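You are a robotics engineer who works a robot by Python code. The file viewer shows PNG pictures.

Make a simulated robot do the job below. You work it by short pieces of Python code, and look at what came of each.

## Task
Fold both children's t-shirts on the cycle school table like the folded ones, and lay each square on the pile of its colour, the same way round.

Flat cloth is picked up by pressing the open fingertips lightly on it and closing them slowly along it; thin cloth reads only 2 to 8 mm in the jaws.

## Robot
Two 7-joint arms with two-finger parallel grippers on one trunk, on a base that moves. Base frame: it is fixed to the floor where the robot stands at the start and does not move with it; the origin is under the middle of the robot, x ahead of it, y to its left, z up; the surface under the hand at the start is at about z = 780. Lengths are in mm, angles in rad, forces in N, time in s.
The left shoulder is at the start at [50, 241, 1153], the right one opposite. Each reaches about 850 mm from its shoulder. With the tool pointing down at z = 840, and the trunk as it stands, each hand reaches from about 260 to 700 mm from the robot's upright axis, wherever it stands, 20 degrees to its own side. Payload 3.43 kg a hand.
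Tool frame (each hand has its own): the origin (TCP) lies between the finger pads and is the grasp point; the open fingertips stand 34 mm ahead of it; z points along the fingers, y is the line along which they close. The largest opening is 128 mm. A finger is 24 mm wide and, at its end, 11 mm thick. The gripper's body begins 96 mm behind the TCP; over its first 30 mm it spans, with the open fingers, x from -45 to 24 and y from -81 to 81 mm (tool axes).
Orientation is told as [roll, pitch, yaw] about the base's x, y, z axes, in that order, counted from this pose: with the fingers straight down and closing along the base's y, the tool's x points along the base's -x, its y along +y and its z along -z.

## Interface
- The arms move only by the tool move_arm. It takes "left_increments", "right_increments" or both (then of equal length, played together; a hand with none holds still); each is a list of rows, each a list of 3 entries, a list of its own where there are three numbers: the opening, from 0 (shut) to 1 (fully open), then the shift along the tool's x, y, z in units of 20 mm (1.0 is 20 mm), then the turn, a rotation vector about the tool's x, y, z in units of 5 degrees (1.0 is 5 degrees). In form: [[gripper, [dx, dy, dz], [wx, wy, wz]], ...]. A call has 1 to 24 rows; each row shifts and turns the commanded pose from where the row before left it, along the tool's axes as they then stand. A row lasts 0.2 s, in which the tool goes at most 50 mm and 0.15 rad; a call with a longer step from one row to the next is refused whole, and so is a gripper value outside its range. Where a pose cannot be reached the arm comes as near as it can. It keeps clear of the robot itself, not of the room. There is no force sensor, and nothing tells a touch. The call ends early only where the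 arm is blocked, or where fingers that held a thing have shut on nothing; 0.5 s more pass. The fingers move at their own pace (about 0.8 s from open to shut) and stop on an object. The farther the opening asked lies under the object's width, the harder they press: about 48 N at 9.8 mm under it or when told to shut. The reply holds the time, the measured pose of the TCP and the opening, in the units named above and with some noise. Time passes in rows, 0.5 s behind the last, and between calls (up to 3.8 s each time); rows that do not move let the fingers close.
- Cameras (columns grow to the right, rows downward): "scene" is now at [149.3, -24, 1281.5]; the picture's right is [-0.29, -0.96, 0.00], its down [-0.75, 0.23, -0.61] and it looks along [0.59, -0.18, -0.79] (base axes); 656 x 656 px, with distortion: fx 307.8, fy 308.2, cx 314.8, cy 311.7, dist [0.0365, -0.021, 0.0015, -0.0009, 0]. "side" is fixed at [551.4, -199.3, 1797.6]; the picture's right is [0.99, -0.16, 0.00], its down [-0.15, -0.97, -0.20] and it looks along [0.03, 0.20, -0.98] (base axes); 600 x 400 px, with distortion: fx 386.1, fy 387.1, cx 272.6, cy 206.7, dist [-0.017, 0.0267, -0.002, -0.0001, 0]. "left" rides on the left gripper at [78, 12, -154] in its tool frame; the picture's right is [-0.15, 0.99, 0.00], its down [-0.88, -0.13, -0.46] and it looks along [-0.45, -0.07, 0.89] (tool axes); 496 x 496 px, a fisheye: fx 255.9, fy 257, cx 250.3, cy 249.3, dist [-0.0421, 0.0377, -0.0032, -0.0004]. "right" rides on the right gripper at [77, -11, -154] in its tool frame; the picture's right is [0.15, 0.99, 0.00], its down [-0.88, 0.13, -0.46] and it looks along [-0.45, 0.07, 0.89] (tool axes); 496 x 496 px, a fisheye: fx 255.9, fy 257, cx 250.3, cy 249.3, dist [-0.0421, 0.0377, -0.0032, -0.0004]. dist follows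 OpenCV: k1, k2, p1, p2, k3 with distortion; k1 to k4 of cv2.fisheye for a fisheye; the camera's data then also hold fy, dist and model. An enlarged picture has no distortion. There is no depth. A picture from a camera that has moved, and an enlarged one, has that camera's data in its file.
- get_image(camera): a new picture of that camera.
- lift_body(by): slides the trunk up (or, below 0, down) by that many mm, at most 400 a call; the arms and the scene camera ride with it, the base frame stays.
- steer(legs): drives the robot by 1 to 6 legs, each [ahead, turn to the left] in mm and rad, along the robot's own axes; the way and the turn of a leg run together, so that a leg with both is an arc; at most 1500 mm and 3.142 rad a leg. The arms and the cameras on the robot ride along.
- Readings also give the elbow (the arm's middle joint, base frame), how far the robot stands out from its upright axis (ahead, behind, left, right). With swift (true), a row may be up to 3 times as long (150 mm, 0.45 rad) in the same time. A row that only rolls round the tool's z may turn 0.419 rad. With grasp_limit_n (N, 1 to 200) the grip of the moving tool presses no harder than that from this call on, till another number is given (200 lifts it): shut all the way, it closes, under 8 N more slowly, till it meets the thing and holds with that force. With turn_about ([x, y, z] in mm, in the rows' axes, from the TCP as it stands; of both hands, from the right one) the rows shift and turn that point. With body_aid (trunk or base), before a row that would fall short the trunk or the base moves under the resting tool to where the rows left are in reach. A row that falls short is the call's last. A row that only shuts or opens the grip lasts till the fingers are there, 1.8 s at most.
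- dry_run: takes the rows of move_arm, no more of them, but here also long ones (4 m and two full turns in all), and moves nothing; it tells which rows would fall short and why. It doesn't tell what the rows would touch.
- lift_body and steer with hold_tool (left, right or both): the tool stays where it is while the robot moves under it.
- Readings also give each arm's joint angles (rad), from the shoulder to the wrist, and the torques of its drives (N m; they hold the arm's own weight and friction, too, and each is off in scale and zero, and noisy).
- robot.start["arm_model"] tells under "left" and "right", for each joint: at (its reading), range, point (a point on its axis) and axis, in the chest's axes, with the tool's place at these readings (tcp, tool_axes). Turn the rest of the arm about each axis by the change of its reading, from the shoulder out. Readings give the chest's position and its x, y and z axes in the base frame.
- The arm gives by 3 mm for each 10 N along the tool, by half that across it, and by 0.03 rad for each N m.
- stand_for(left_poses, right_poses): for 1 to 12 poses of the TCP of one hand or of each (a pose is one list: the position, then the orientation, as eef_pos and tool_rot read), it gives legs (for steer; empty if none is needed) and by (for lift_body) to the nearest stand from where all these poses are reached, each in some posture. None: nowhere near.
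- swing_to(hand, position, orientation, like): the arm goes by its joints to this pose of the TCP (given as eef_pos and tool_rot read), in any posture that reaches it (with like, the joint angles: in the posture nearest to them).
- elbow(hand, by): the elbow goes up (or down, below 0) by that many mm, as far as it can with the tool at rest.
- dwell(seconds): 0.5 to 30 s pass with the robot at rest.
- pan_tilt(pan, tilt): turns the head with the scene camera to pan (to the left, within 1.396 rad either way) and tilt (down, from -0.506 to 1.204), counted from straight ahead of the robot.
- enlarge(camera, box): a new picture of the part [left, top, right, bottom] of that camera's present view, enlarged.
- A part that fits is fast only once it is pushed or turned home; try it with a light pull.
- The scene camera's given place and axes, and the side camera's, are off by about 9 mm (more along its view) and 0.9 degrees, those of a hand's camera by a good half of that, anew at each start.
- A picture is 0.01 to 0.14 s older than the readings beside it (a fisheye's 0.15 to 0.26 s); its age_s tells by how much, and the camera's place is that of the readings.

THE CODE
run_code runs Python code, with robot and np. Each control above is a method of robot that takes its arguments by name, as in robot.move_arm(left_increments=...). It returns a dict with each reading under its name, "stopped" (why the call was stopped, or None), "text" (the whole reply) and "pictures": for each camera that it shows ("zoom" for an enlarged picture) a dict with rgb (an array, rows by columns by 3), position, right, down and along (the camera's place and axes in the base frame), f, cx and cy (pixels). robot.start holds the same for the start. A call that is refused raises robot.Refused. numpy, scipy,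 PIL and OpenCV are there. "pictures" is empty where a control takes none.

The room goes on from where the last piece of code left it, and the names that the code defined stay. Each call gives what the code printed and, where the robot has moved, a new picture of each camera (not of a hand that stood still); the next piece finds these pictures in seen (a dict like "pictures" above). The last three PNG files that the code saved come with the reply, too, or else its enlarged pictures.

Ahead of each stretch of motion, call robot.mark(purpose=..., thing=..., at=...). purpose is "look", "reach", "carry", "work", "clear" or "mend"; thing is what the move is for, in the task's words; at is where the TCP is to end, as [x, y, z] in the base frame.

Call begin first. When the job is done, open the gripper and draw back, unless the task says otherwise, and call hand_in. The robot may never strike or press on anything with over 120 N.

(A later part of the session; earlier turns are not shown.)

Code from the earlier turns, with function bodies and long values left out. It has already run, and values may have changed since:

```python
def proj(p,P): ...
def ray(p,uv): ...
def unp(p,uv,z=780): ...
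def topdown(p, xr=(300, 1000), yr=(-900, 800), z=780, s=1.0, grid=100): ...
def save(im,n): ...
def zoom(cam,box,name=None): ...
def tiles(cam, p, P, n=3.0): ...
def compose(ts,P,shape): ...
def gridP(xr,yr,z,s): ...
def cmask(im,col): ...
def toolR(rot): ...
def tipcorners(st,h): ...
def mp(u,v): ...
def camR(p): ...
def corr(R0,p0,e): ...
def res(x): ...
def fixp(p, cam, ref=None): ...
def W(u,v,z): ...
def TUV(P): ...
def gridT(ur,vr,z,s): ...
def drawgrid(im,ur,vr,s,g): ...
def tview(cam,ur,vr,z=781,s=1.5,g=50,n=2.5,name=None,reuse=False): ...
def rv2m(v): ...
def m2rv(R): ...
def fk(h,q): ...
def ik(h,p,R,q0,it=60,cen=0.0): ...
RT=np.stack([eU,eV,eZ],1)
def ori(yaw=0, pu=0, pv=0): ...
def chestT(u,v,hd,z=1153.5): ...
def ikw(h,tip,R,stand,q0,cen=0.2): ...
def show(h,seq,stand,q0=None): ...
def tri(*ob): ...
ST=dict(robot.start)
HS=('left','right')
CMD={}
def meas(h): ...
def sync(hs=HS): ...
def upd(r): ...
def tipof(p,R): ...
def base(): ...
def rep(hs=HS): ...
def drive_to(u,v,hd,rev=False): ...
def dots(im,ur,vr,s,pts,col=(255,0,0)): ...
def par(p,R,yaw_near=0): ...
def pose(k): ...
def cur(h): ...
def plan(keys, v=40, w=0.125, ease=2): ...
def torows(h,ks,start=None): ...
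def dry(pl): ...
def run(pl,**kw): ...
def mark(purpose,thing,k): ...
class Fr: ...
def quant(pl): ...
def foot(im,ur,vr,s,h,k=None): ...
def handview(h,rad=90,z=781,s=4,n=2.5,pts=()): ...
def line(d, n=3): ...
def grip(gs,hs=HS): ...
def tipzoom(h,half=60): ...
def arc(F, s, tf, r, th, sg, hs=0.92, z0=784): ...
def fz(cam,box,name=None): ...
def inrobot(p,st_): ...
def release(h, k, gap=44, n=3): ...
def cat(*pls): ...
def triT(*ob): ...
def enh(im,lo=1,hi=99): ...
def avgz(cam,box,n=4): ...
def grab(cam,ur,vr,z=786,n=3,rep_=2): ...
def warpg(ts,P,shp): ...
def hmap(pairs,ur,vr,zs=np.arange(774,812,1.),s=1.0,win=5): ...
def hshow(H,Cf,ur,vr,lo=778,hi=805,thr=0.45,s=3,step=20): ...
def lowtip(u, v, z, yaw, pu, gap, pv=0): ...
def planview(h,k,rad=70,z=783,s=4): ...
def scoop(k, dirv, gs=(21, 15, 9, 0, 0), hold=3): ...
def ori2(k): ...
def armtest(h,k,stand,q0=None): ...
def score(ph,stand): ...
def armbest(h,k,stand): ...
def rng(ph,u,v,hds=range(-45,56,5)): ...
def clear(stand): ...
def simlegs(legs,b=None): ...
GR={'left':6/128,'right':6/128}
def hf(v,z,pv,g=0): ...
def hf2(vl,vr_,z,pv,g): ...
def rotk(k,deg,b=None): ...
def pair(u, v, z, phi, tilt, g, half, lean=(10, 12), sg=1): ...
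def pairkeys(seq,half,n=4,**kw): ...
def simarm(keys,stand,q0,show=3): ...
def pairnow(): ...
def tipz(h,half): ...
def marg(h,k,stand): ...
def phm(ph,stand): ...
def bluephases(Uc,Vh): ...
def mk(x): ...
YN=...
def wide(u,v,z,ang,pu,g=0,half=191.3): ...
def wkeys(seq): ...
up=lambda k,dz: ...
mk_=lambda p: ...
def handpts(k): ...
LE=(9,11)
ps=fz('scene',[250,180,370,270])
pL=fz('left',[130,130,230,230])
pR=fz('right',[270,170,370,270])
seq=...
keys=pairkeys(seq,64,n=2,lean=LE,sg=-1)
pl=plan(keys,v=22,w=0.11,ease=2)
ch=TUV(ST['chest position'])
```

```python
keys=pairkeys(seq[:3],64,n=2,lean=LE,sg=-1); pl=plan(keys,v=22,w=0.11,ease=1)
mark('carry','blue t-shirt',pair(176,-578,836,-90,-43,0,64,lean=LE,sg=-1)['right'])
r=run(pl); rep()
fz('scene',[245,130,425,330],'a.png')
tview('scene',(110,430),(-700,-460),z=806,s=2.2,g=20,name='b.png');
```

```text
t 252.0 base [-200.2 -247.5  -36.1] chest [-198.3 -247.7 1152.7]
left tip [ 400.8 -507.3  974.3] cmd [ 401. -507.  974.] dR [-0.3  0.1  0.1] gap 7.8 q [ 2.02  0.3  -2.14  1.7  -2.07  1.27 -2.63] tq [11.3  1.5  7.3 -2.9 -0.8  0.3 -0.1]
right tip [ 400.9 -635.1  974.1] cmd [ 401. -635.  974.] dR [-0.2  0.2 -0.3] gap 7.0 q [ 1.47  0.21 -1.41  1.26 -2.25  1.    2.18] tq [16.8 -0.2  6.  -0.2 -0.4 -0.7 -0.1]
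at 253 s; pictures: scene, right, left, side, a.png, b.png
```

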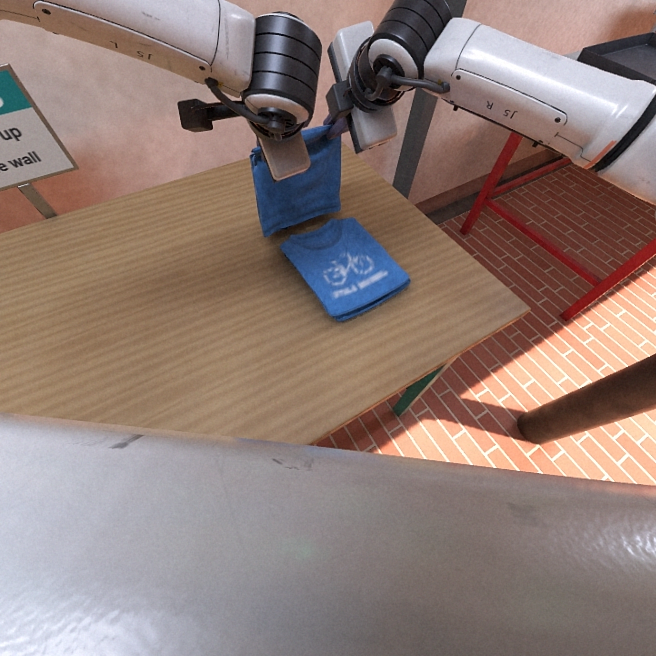

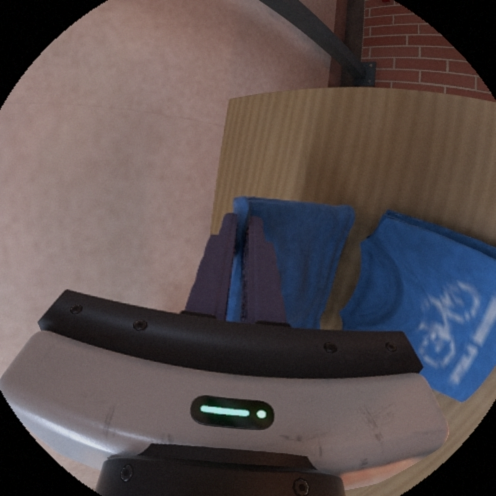

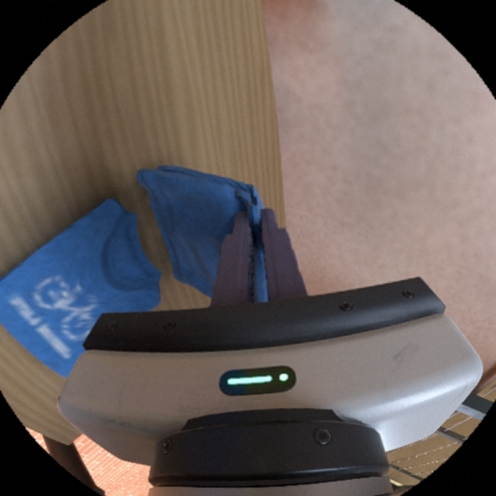

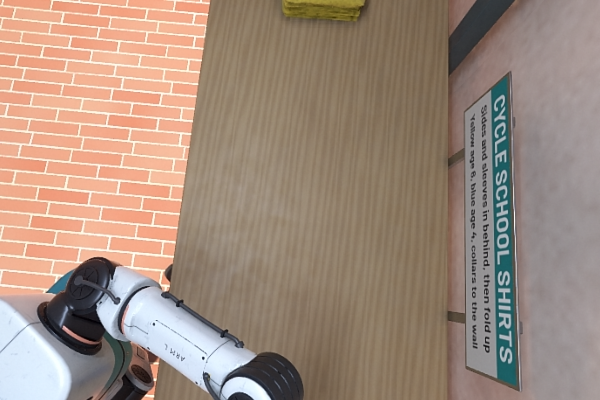

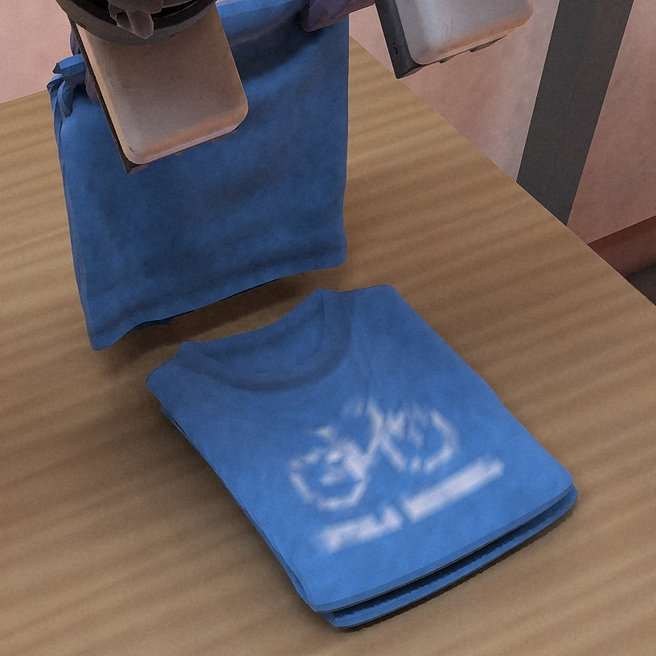

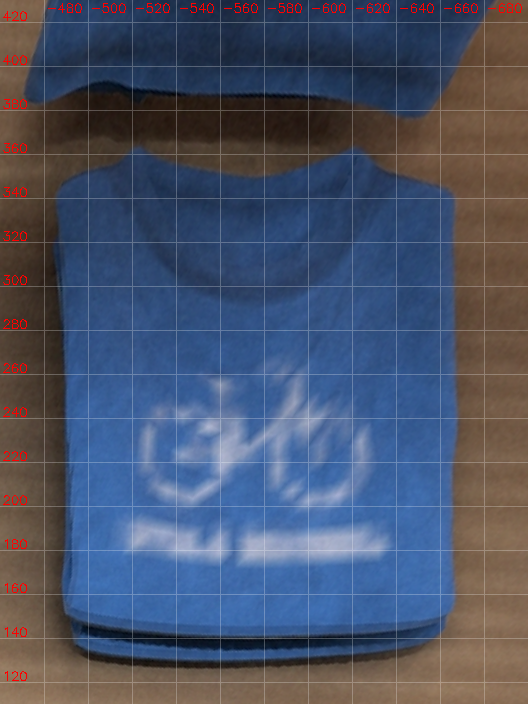

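```python
seq=[(401,-571,974,-90,-48,0),(386,-579,962,-90.5,-50,0),(352,-582,951,-91,-51,0),(305,-582,925,-91,-52,0),(255,-581,886,-91,-51,0),(216,-580,853,-91,-48,0),(190,-579.5,839,-91,-44,0)]
keys=pairkeys(seq,64,n=2,lean=LE,sg=-1); pl=plan(keys,v=20,w=0.11,ease=2); t=dry(pl)
if 'every row' in t:
    r=run(pl); rep()
    fz('scene',[245,160,425,340],'a.png')
    save(np.hstack([tview(h,(110,410),(-700,-460),z=825,s=2.2,g=20) for h in('left','right')]),'b.png')
```

```text
DRY 15 rows: every row is in reach
t 256.4 base [-200.2 -247.5  -36.1] chest [-198.3 -247.7 1152.7]
left tip [ 190.8 -516.2  839.2] cmd [ 191.1 -515.5  839. ] dR [ 0.1 -0.   0.2] gap 7.8 q [ 1.75 -0.11 -2.12  1.84 -2.13  1.54 -2.09] tq [ 9.4  1.   7.3 -0.7 -0.3  0.4 -0.1]
right tip [ 189.3 -644.   839.2] cmd [ 188.9 -643.5  839. ] dR [ 0.1 -0.2  0.2] gap 7.0 q [ 1.18  0.78 -1.54  2.05 -2.62  1.04  2.52] tq [11.9  1.8  6.   1.5 -0.5 -0.1 -0. ]
at 259 s; pictures: scene, right, left, side, a.png, b.png
```

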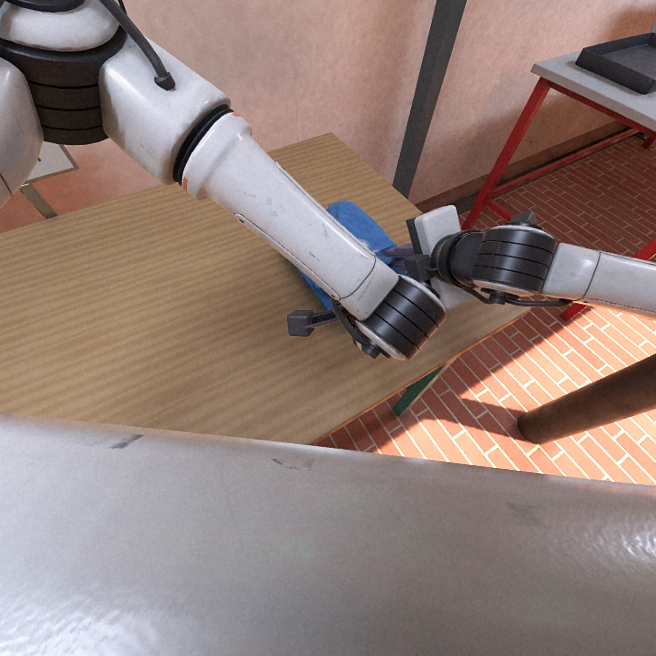

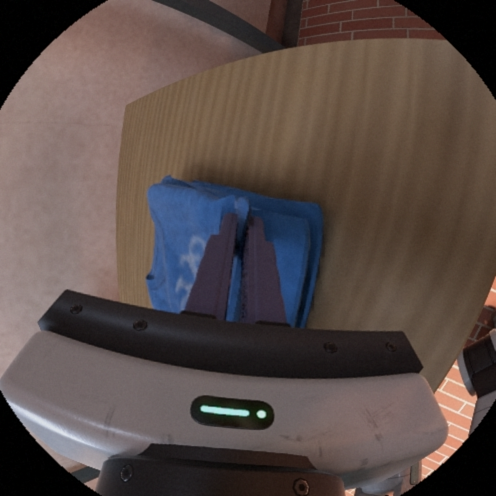

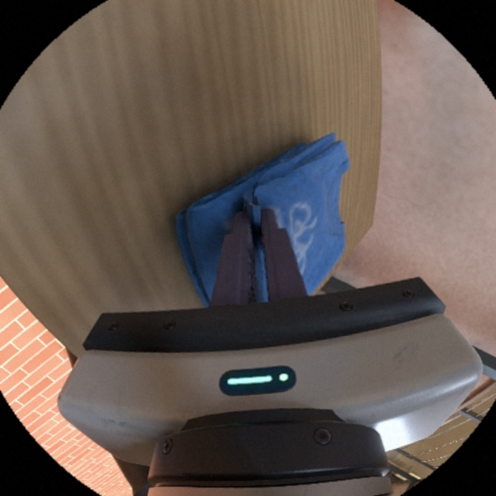

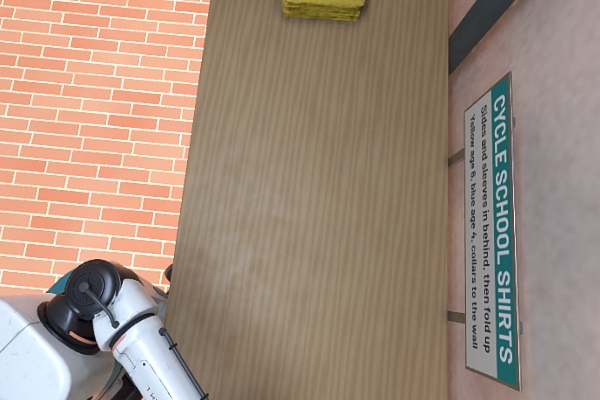

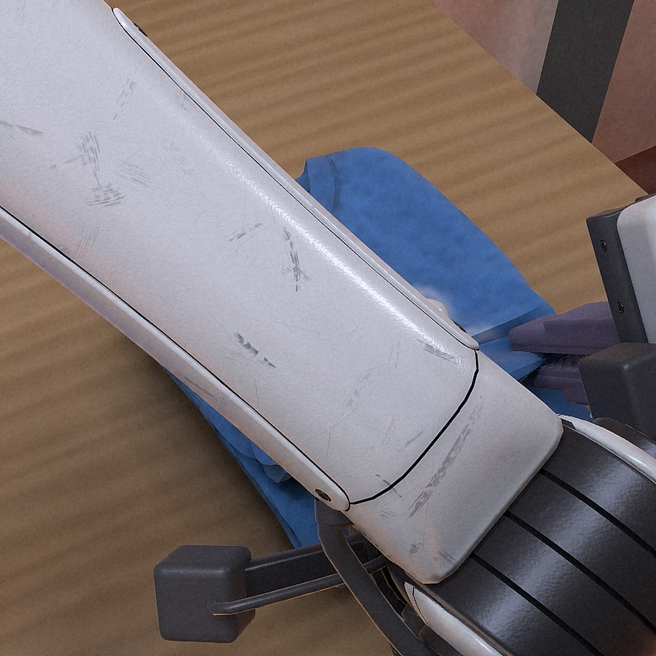

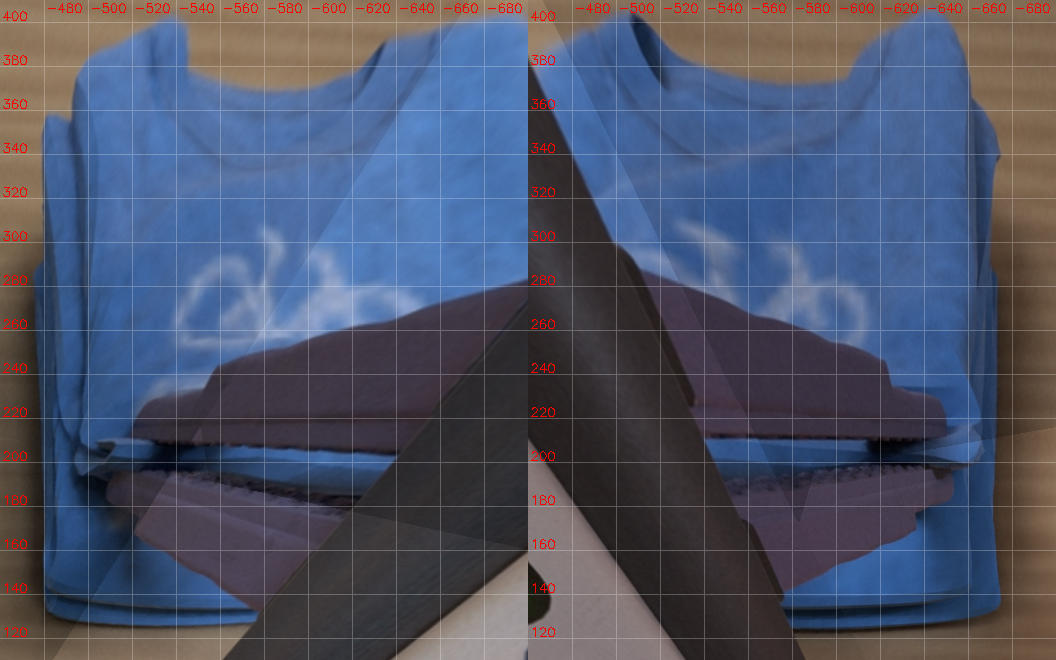

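```python
pL=fz('left',[240,120,400,280]); pR=fz('right',[110,155,270,315]); ps=fz('scene',[305,185,395,275])
save(np.hstack([pL['rgb'],pR['rgb']]),'a.png'); save(ps['rgb'],'b.png')
```

```text
at 261 s; pictures: a.png, b.png
```

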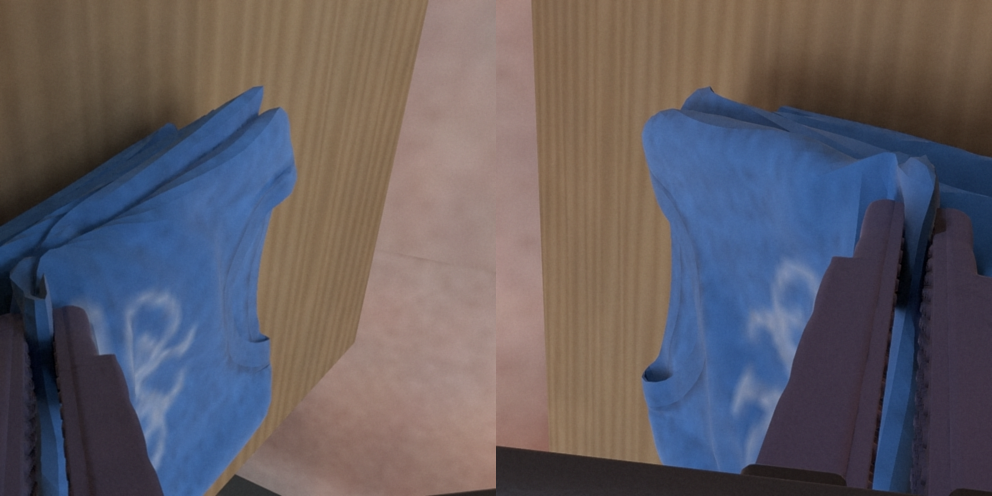

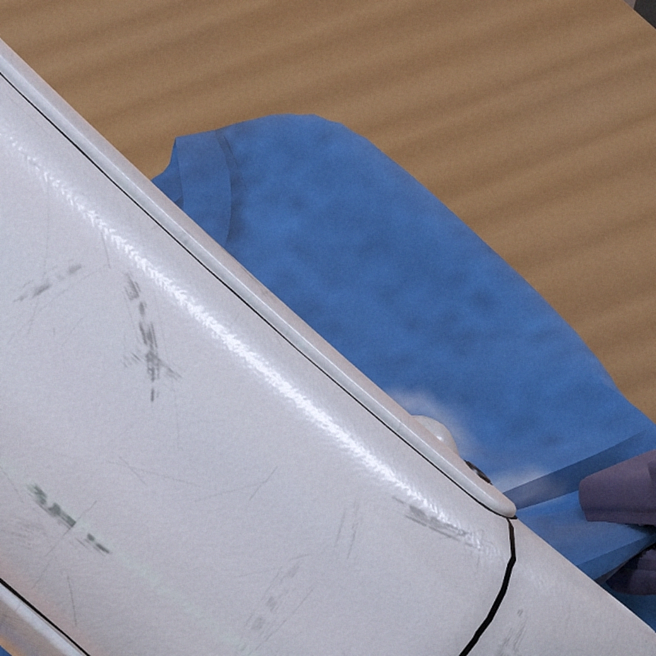

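```python
print('tip+V',triT((pL,(295,180)),(pR,(147,376))))
print('tip-V',triT((pL,(268,338)),(ps,(176,137))))
print('sh-V',triT((pR,(156,116)),(ps,(312,116))))
print('hub',triT((pL,(160,305)),(pR,(255,395))))
for z in(815,820,825,830,835):
    print(z,'L shoulder',TUV(np.array(unp(pL,(280,108),z)).reshape(-1)[:3]).round(),'L hem',TUV(np.array(unp(pL,(262,87),z)).reshape(-1)[:3]).round(),'R hem',TUV(np.array(unp(pR,(216,88),z)).reshape(-1)[:3]).round())
```

```text
tip+V (array([ 370., -525.,  840.]), [np.float64(0.5), np.float64(0.5)])
tip-V (array([ 383., -628.,  829.]), [np.float64(0.7), np.float64(0.7)])
sh-V (array([ 359., -658.,  841.]), [np.float64(0.6), np.float64(0.6)])
hub (array([ 279., -551.,  830.]), [np.float64(4.6), np.float64(4.6)])
815 L shoulder [ 397. -502.  815.] L hem [ 376. -487.  815.] R hem [ 355. -673.  815.]
820 L shoulder [ 387. -498.  820.] L hem [ 367. -484.  820.] R hem [ 347. -673.  820.]
825 L shoulder [ 376. -495.  825.] L hem [ 357. -481.  825.] R hem [ 338. -674.  825.]
830 L shoulder [ 366. -492.  830.] L hem [ 347. -478.  830.] R hem [ 329. -674.  830.]
835 L shoulder [ 356. -489.  835.] L hem [ 338. -476.  835.] R hem [ 320. -675.  835.]
at 261 s; pictures: none, as the robot has not moved
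```

```python
d=pair(174.5,-579,836.5,-91,-43,0,64,lean=LE,sg=-1)
pl=line(d,n=3); t=dry(pl)
if 'every row' in t:
    r=run(pl); rep()
    pL=fz('left',[240,120,400,280]); pR=fz('right',[110,155,270,315]); ps=fz('scene',[305,185,395,275])
    save(np.hstack([pL['rgb'],pR['rgb']]),'a.png'); save(ps['rgb'],'b.png')
    save(np.hstack([tipzoom('left',90),tipzoom('right',90)]),'c.png')
```

```text
DRY 3 rows: every row is in reach
t 261.7 base [-200.2 -247.5  -36.1] chest [-198.3 -247.7 1152.7]
left tip [ 175.4 -515.4  837.5] cmd [ 175.6 -515.   836.5] dR [-0.1 -0.3 -0.1] gap 8.0 q [ 1.74 -0.13 -2.11  1.86 -2.12  1.55 -2.06] tq [ 8.9  1.   6.9  0.  -0.2  0.1 -0. ]
right tip [ 173.7 -643.2  837.1] cmd [ 173.4 -643.   836.5] dR [ 0.  -0.4 -0.1] gap 7.0 q [ 1.17  0.82 -1.54  2.09 -2.62  1.06  2.52] tq [11.4  0.6  5.1  1.3 -0.3 -0.1  0. ]
at 262 s; pictures: scene, right, left, side, a.png, b.png, c.png
```

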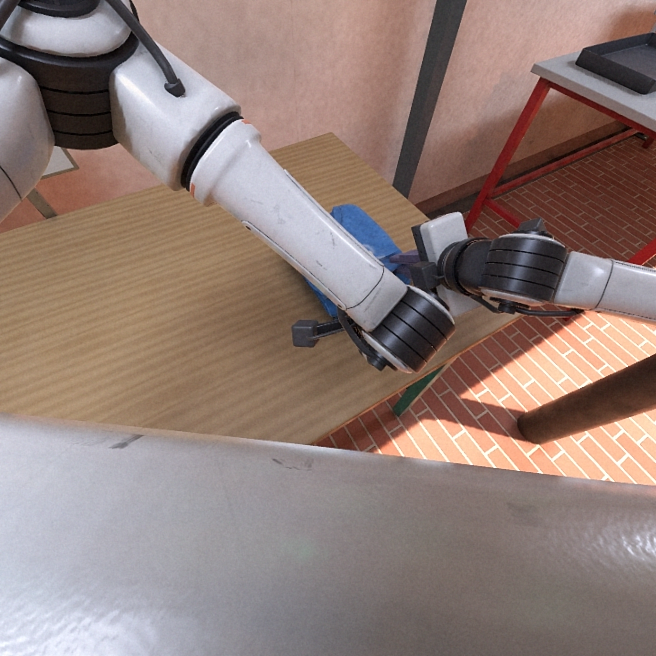

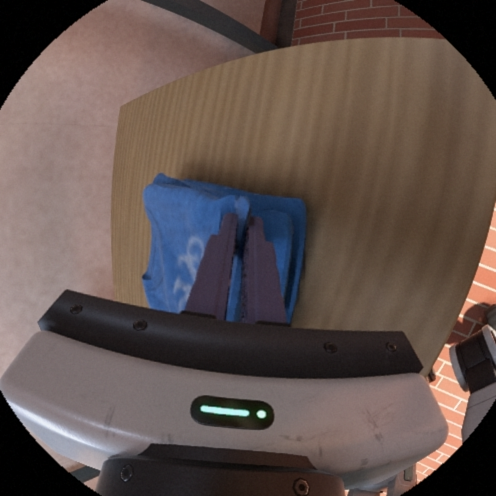

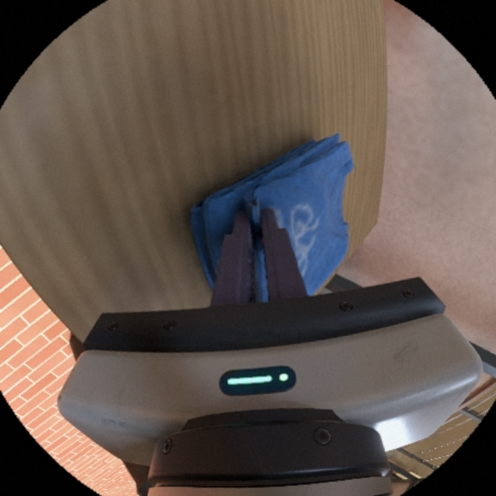

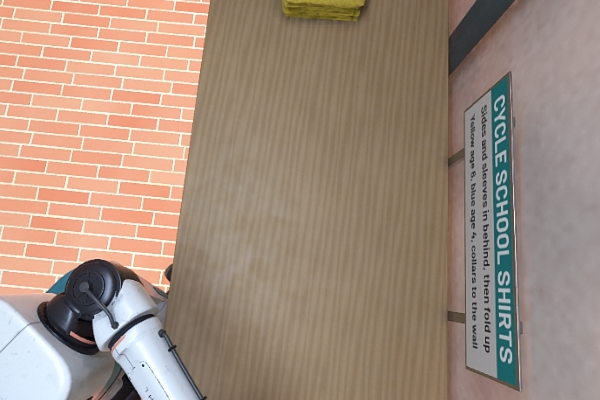

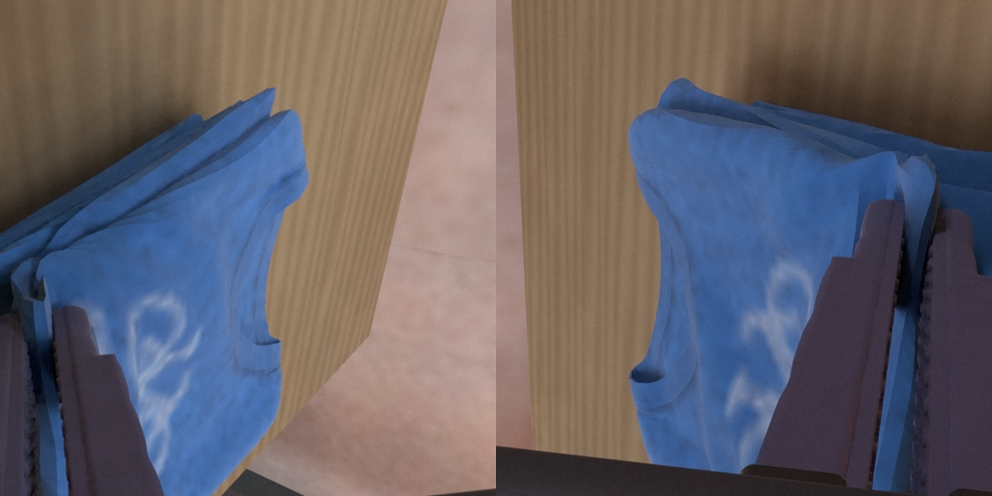

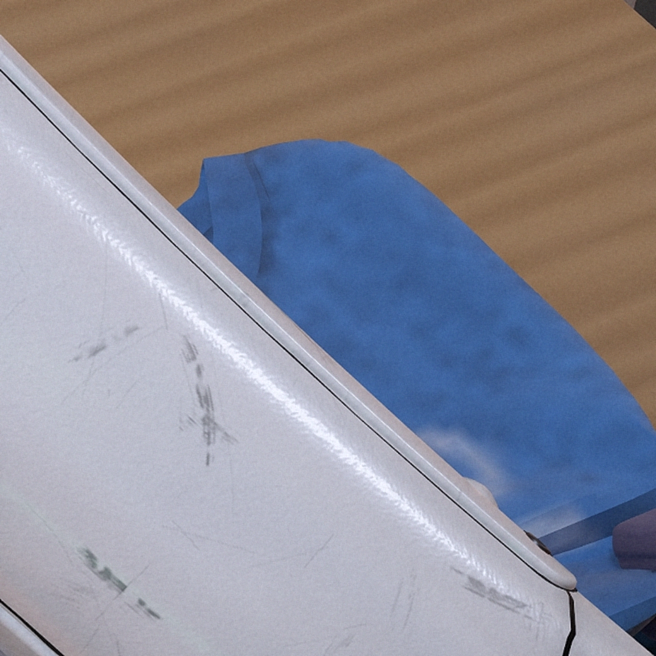

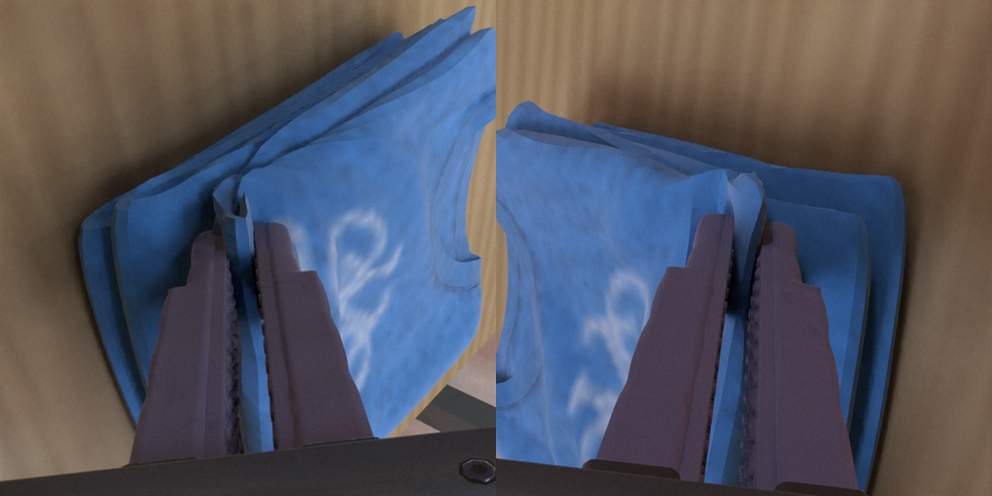

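```python
print('tip+V',triT((pL,(307,185)),(pR,(135,376))))
print('tip-V',triT((pL,(279,340)),(ps,(204,159))))
print('sh-V',triT((pR,(142,116)),(ps,(335,141))))
# release: lower finger still, then slide out along the fingers
def relpair(h,g):
    k=cur(h).copy(); R=ori(*k[3:6]); y=RT.T@R[:,1]; y*=np.sign(y[2]); k[:3]+=y*(g-7.5)/2; k[6]=g; return k
rel={h:np.array([relpair(h,g) for g in(16,27,38,38)]) for h in HS}
_C,_G=dict(CMD),dict(GR)
for h in HS: CMD[h]=pose(rel[h][-1]); GR[h]=38/128
keys={h:[rel[h][-1]+[-22,0,4,0,0,0,0],rel[h][-1]+[-48,0,14,0,0,0,0],rel[h][-1]+[-66,0,45,0,-4,0,0]] for h in HS}
p2=plan(keys,v=18,w=0.12,ease=1)
CMD.update(_C);GR.update(_G)
pl=cat(rel,p2); t=dry(pl); print(pl['left'].round(0)); print(pl['right'].round(0))
```

```text
tip+V (array([ 354., -527.,  842.]), [np.float64(0.2), np.float64(0.2)])
tip-V (array([ 368., -628.,  831.]), [np.float64(0.9), np.float64(0.9)])
sh-V (array([ 347., -657.,  841.]), [np.float64(0.6), np.float64(0.6)])
DRY 10 rows: every row is in reach
[[ 179. -515.  839.  -95.   42.  -13.   16.]
 [ 183. -515.  843.  -95.   42.  -13.   27.]
 [ 187. -515.  847.  -95.   42.  -13.   38.]
 [ 187. -515.  847.  -95.   42.  -13.   38.]
 [ 178. -515.  848.  -95.   42.  -13.   38.]
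 [ 161. -515.  852.  -95.   42.  -13.   38.]
 [ 144. -515.  858.  -95.   42.  -13.   38.]
 [ 131. -515.  869.  -95.   42.  -13.   38.]
 [ 123. -515.  884.  -95.   39.  -13.   38.]
 [ 121. -515.  892.  -95.   38.  -13.   38.]]
[[ 176. -643.  839. -275.   42.  -11.   16.]
 [ 181. -643.  843. -275.   42.  -11.   27.]
 [ 185. -643.  847. -275.   42.  -11.   38.]
 [ 185. -643.  847. -275.   42.  -11.   38.]
 [ 176. -643.  848. -275.   42.  -11.   38.]
 [ 159. -643.  852. -275.   42.  -11.   38.]
 [ 142. -643.  858. -275.   42.  -11.   38.]
 [ 129. -643.  869. -275.   42.  -11.   38.]
 [ 121. -643.  884. -275.   40.  -11.   38.]
 [ 119. -643.  892. -275.   38.  -11.   38.]]
at 262 s; pictures: scene, side
```

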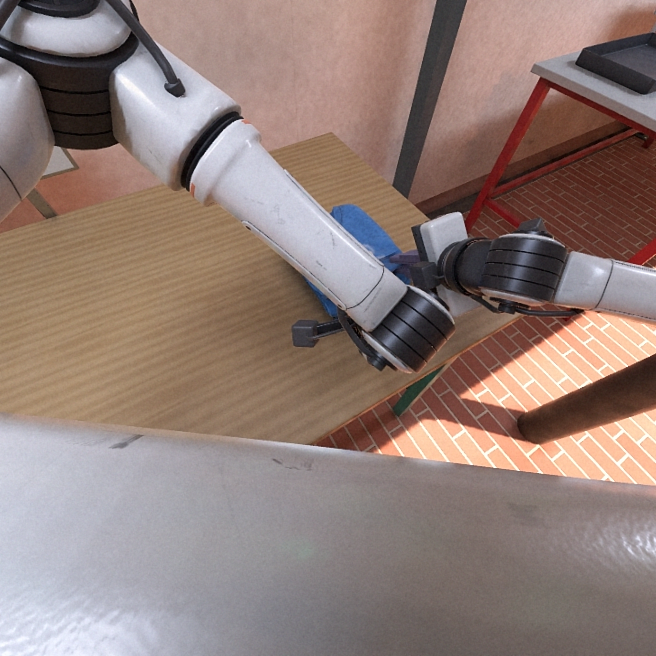

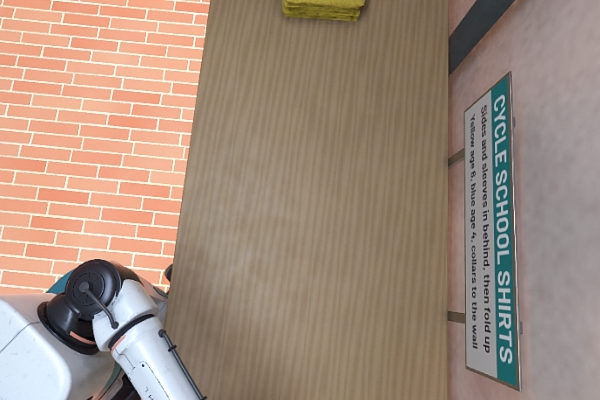

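```python
mark('clear','blue t-shirt',pl['right'][-1]); r=run(pl); rep()
pL=fz('left',[190,110,370,290]); pR=fz('right',[130,130,310,310])
save(np.hstack([pL['rgb'],pR['rgb']]),'a.png')
```

```text
t 264.2 base [-200.2 -247.5  -36.1] chest [-198.3 -247.8 1152.2]
left tip [ 120.3 -515.3  891.8] cmd [ 120.8 -515.2  891.9] dR [0.2 0.  0.2] gap 37.6 q [ 1.83 -0.16 -1.91  1.92 -1.94  1.64 -2.08] tq [ 9.1  1.8  7.2 -1.4 -0.5  0.6 -0. ]
right tip [ 118.8 -643.4  891.8] cmd [ 118.5 -643.2  891.9] dR [-0.1 -0.   0.1] gap 37.8 q [ 1.29  0.95 -1.48  2.3  -2.38  1.22  2.47] tq [10.1  0.7  5.   0.1 -0.6 -0.3 -0. ]
at 264 s; pictures: scene, right, left, side, a.png
```

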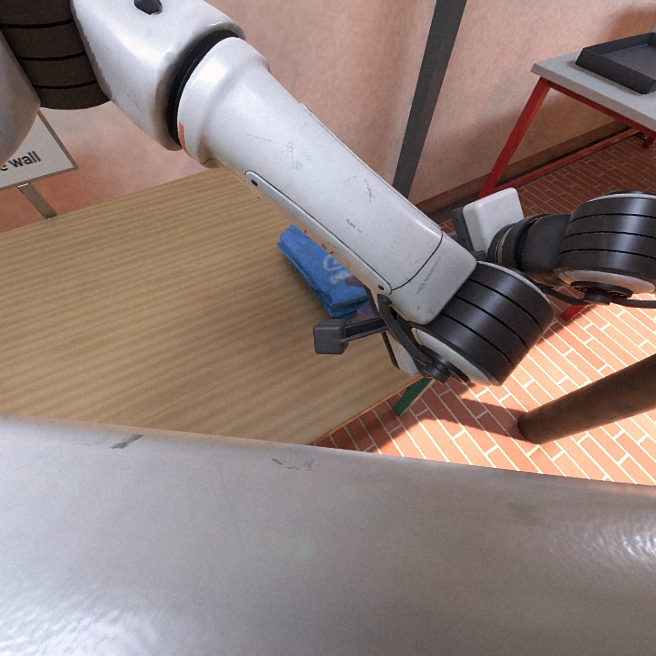

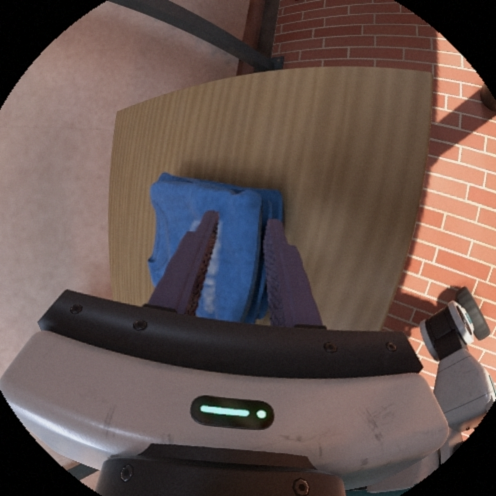

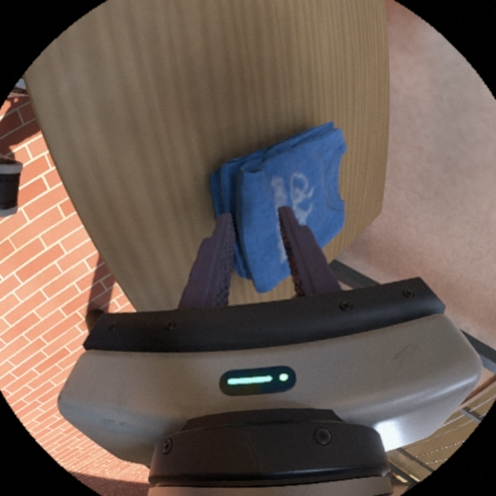

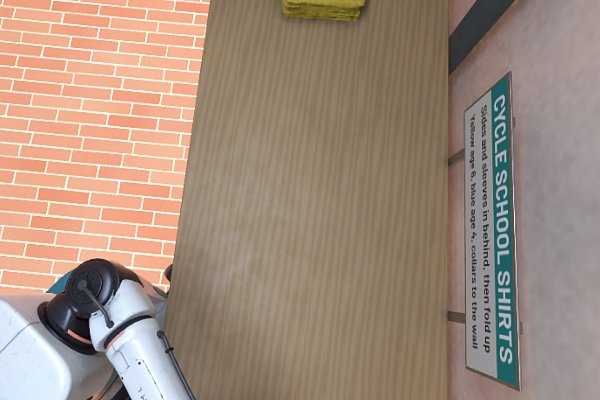

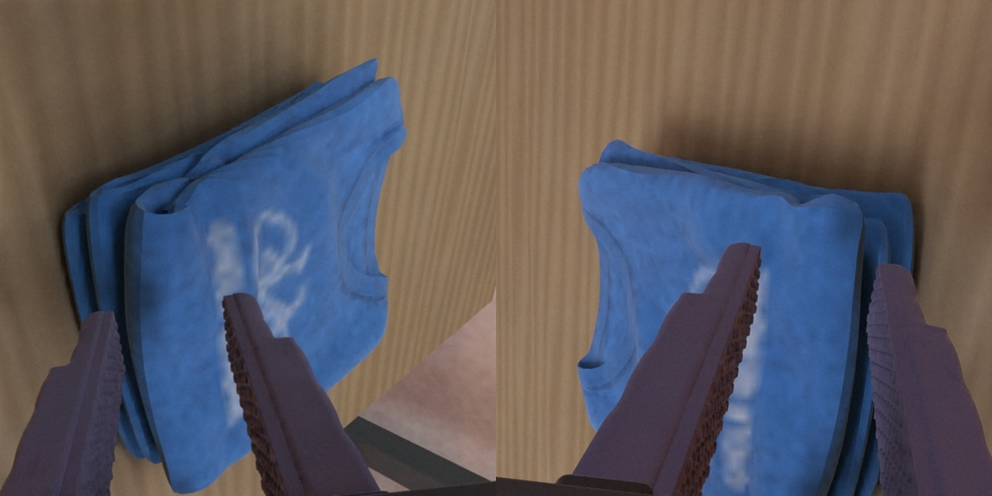

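```python
p=fixp(robot.get_image(camera='scene')['pictures']['scene'],'scene')
print('post foot',TUV(np.array(unp(p,(530,430),0)).reshape(-1)[:3]).round())
print({k:(TUV(v).round() if 'elbow' in k else v) for k,v in ST.items() if 'elbow' in k or 'out' in k})
keys={'left':[(122,-480,925,-90,35,-10,70),(150,-290,960,-70,20,-5,100)],'right':[(112,-652,920,-272,35,-10,70),(95,-735,960,-262,25,-12,100)]}
pl=quant(plan(keys,v=35,w=0.12,ease=2)); t=dry(pl)
ch=TUV(ST['chest position']); q=simarm(pl,(ch[0],ch[1],base()[2]),{h:ST[h+'_joint angles'] for h in HS},show=3)
```

```text
post foot [ -269. -1178.     0.]
{'left_elbow': array([ 182., -311., 1224.]), 'right_elbow': array([-288., -778., 1100.]), 'stands out': [510.0, 280.0, 300.0, 540.0], "left joints allow a turn about the tool's z of": [0.873, -2.967], "right joints allow a turn about the tool's z of": [1.396, -6.109]}
DRY 10 rows: left hand would fall short: row 9, 10 (row 9: joint 4 at its end (1 is at the shoulder); short by 17.0 mm and 0.035 rad; the last pose is in reach with the trunk moved by -50.0 mm; with body_aid the robot looks for a place from which the rows are in reach)
left [ 123. -468.  930.  -88.   34.   -9.] e 0 [ 2.02 -0.04 -1.87  2.08 -1.72  1.55 -1.97]
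left [ 133. -380.  953.  -78.   27.   -6.] e 0 [ 2.14  0.27 -1.83  2.34 -1.56  1.49 -1.86]
left [ 144. -320.  959.  -73.   22.   -5.] e 3 [ 2.15  0.53 -1.8   2.49 -1.5   1.5  -1.87]
left [ 148. -300.  960.  -71.   21.   -5.] e 12 [ 2.12  0.61 -1.77  2.49 -1.47  1.53 -1.91]
left [ 150. -290.  960.  -70.   20.   -5.] e 16 [ 2.11  0.66 -1.75  2.49 -1.46  1.55 -1.94]
right [ 110. -656.  925. -271.   34.  -10.] e 0 [ 1.33  0.95 -1.34  2.27 -2.16  1.33  2.29]
right [ 101. -690.  951. -266.   29.  -10.] e 0 [ 1.46  0.97 -1.34  2.16 -1.96  1.39  2.06]
right [  95. -730.  960. -262.   25.  -12.] e 0 [ 1.55  0.99 -1.39  2.05 -1.88  1.4   1.88]
at 264 s; pictures: scene, side
```

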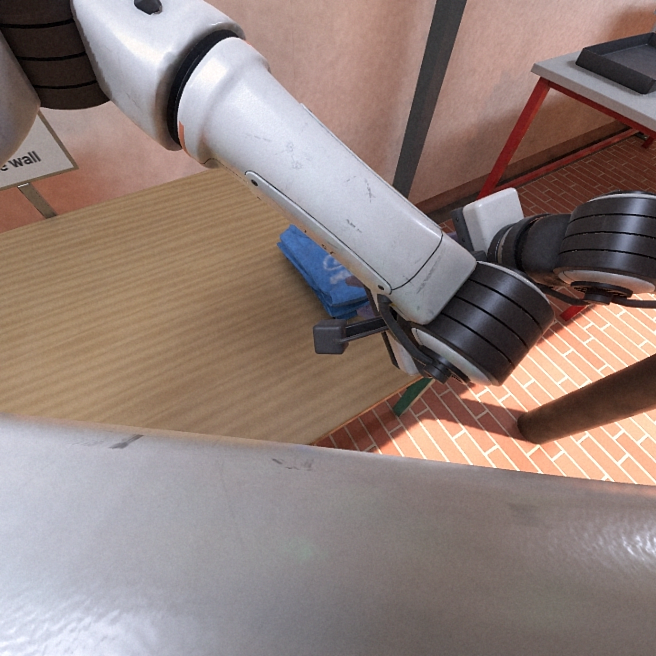

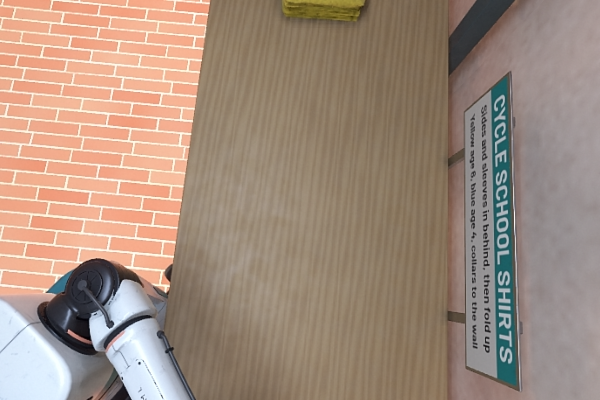

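```python
keys={'left':[(124,-475,922,-90,34,-10,70),(205,-270,945,-68,12,0,110)],'right':[(112,-652,920,-272,35,-10,70),(95,-745,960,-262,25,-12,110)]}
pl=quant(plan(keys,v=35,w=0.12,ease=2)); t=dry(pl)
if 'every row' in t:
    mark('clear','blue t-shirt',keys['right'][-1]); r=run(pl); rep()
    fz('scene',[255,175,435,355],'a.png')
    save(np.hstack([tview('scene',(110,390),(-700,-460),z=z,s=2.2,g=20) for z in(835,806)]),'b.png')
```

```text
DRY 10 rows: every row is in reach
t 266.7 base [-200.2 -247.5  -36.1] chest [-198.3 -247.9 1152.6]
left tip [ 204.3 -270.1  944.3] cmd [ 205. -270.  945.] dR [-0.3  0.2 -0.2] gap 109.6 q [ 1.87  0.96 -1.65  2.41 -1.52  1.65 -2.26] tq [ 7.3 -1.3  6.1 -1.8 -0.3  0.1  0. ]
right tip [  94.5 -745.4  959.6] cmd [  95. -745.  960.] dR [ 0.   0.  -0.2] gap 109.6 q [ 1.56  1.01 -1.4   2.02 -1.87  1.39  1.83] tq [12.7 -0.9  5.6 -0.2 -0.4 -0.3  0. ]
at 267 s; pictures: scene, right, left, side, a.png, b.png
```

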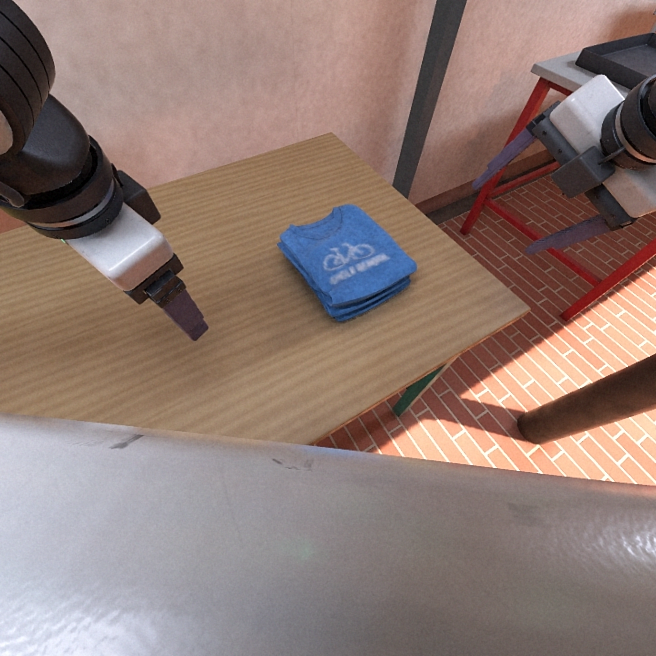

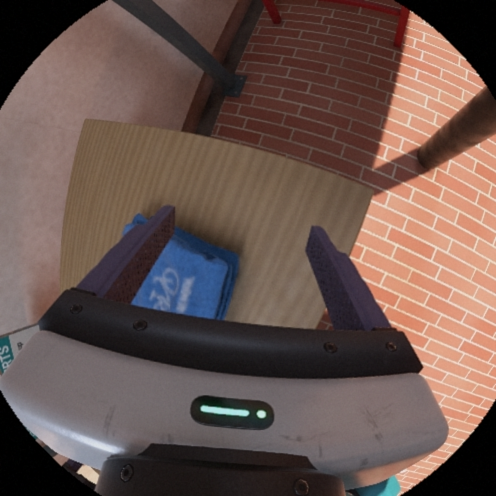

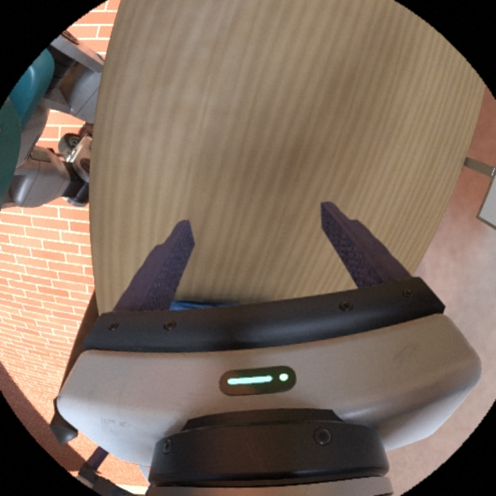

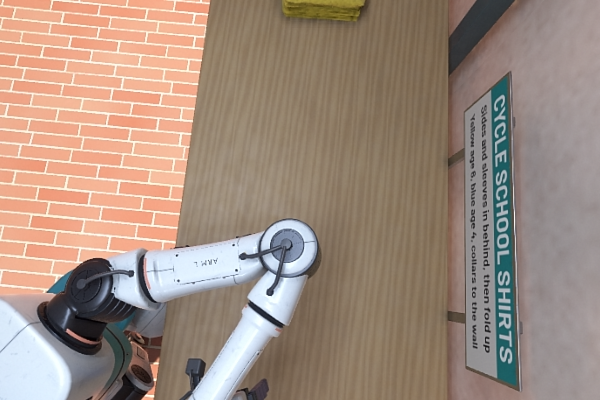

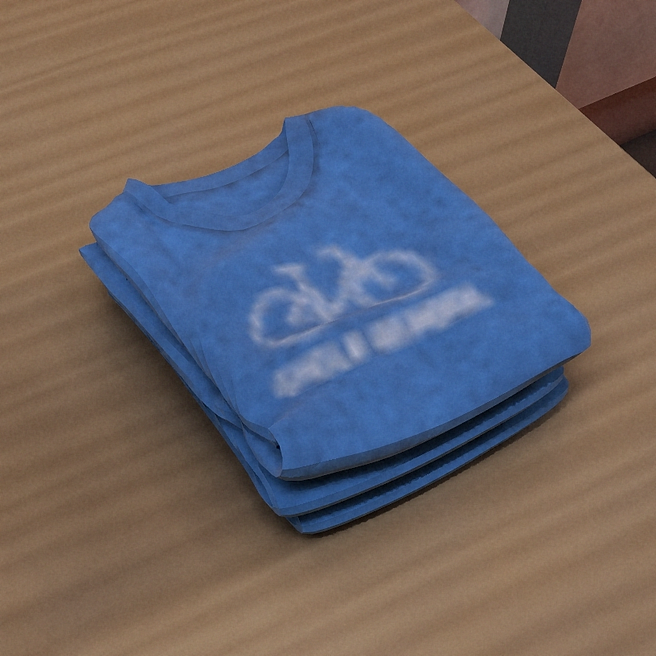

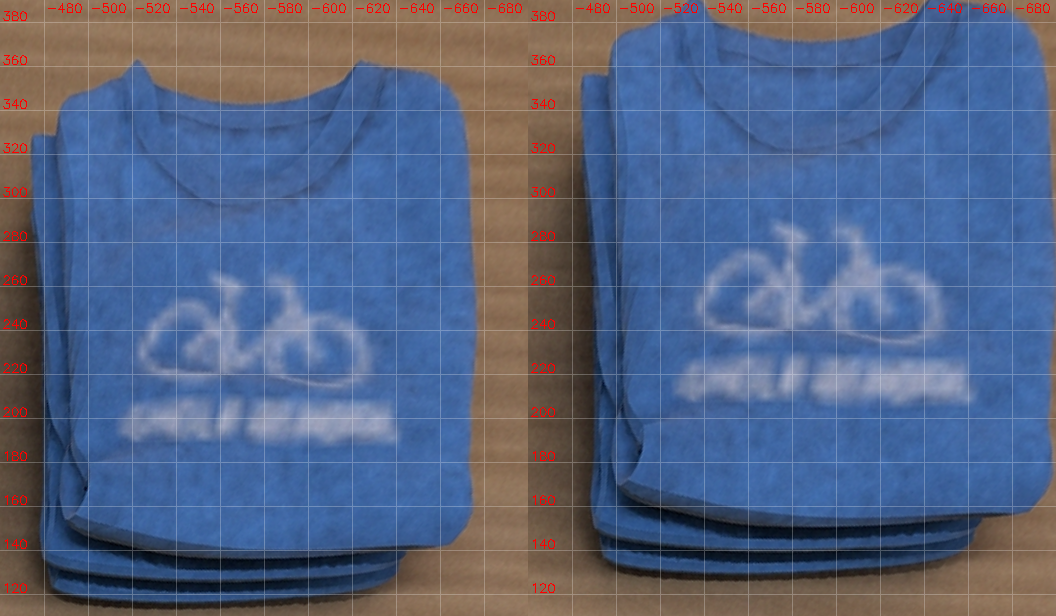

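```python
fz('side',[255,0,390,90],'a.png'); rep()
```

```text
t 266.7 base [-200.2 -247.5  -36.1] chest [-198.3 -247.9 1152.6]
left tip [ 204.3 -270.1  944.3] cmd [ 205. -270.  945.] dR [-0.3  0.2 -0.2] gap 109.6 q [ 1.87  0.96 -1.65  2.41 -1.52  1.65 -2.26] tq [ 7.3 -1.3  6.1 -1.8 -0.3  0.1  0. ]
right tip [  94.5 -745.4  959.6] cmd [  95. -745.  960.] dR [ 0.   0.  -0.2] gap 109.6 q [ 1.56  1.01 -1.4   2.02 -1.87  1.39  1.83] tq [12.7 -0.9  5.6 -0.2 -0.4 -0.3  0. ]
at 267 s; pictures: a.png
```

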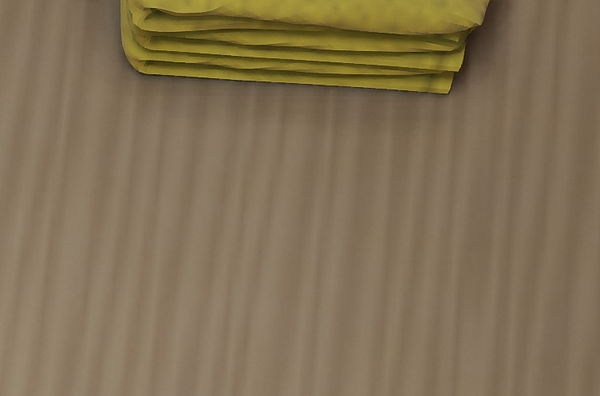

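Request:
hand_in()

```text
Handed in.
```

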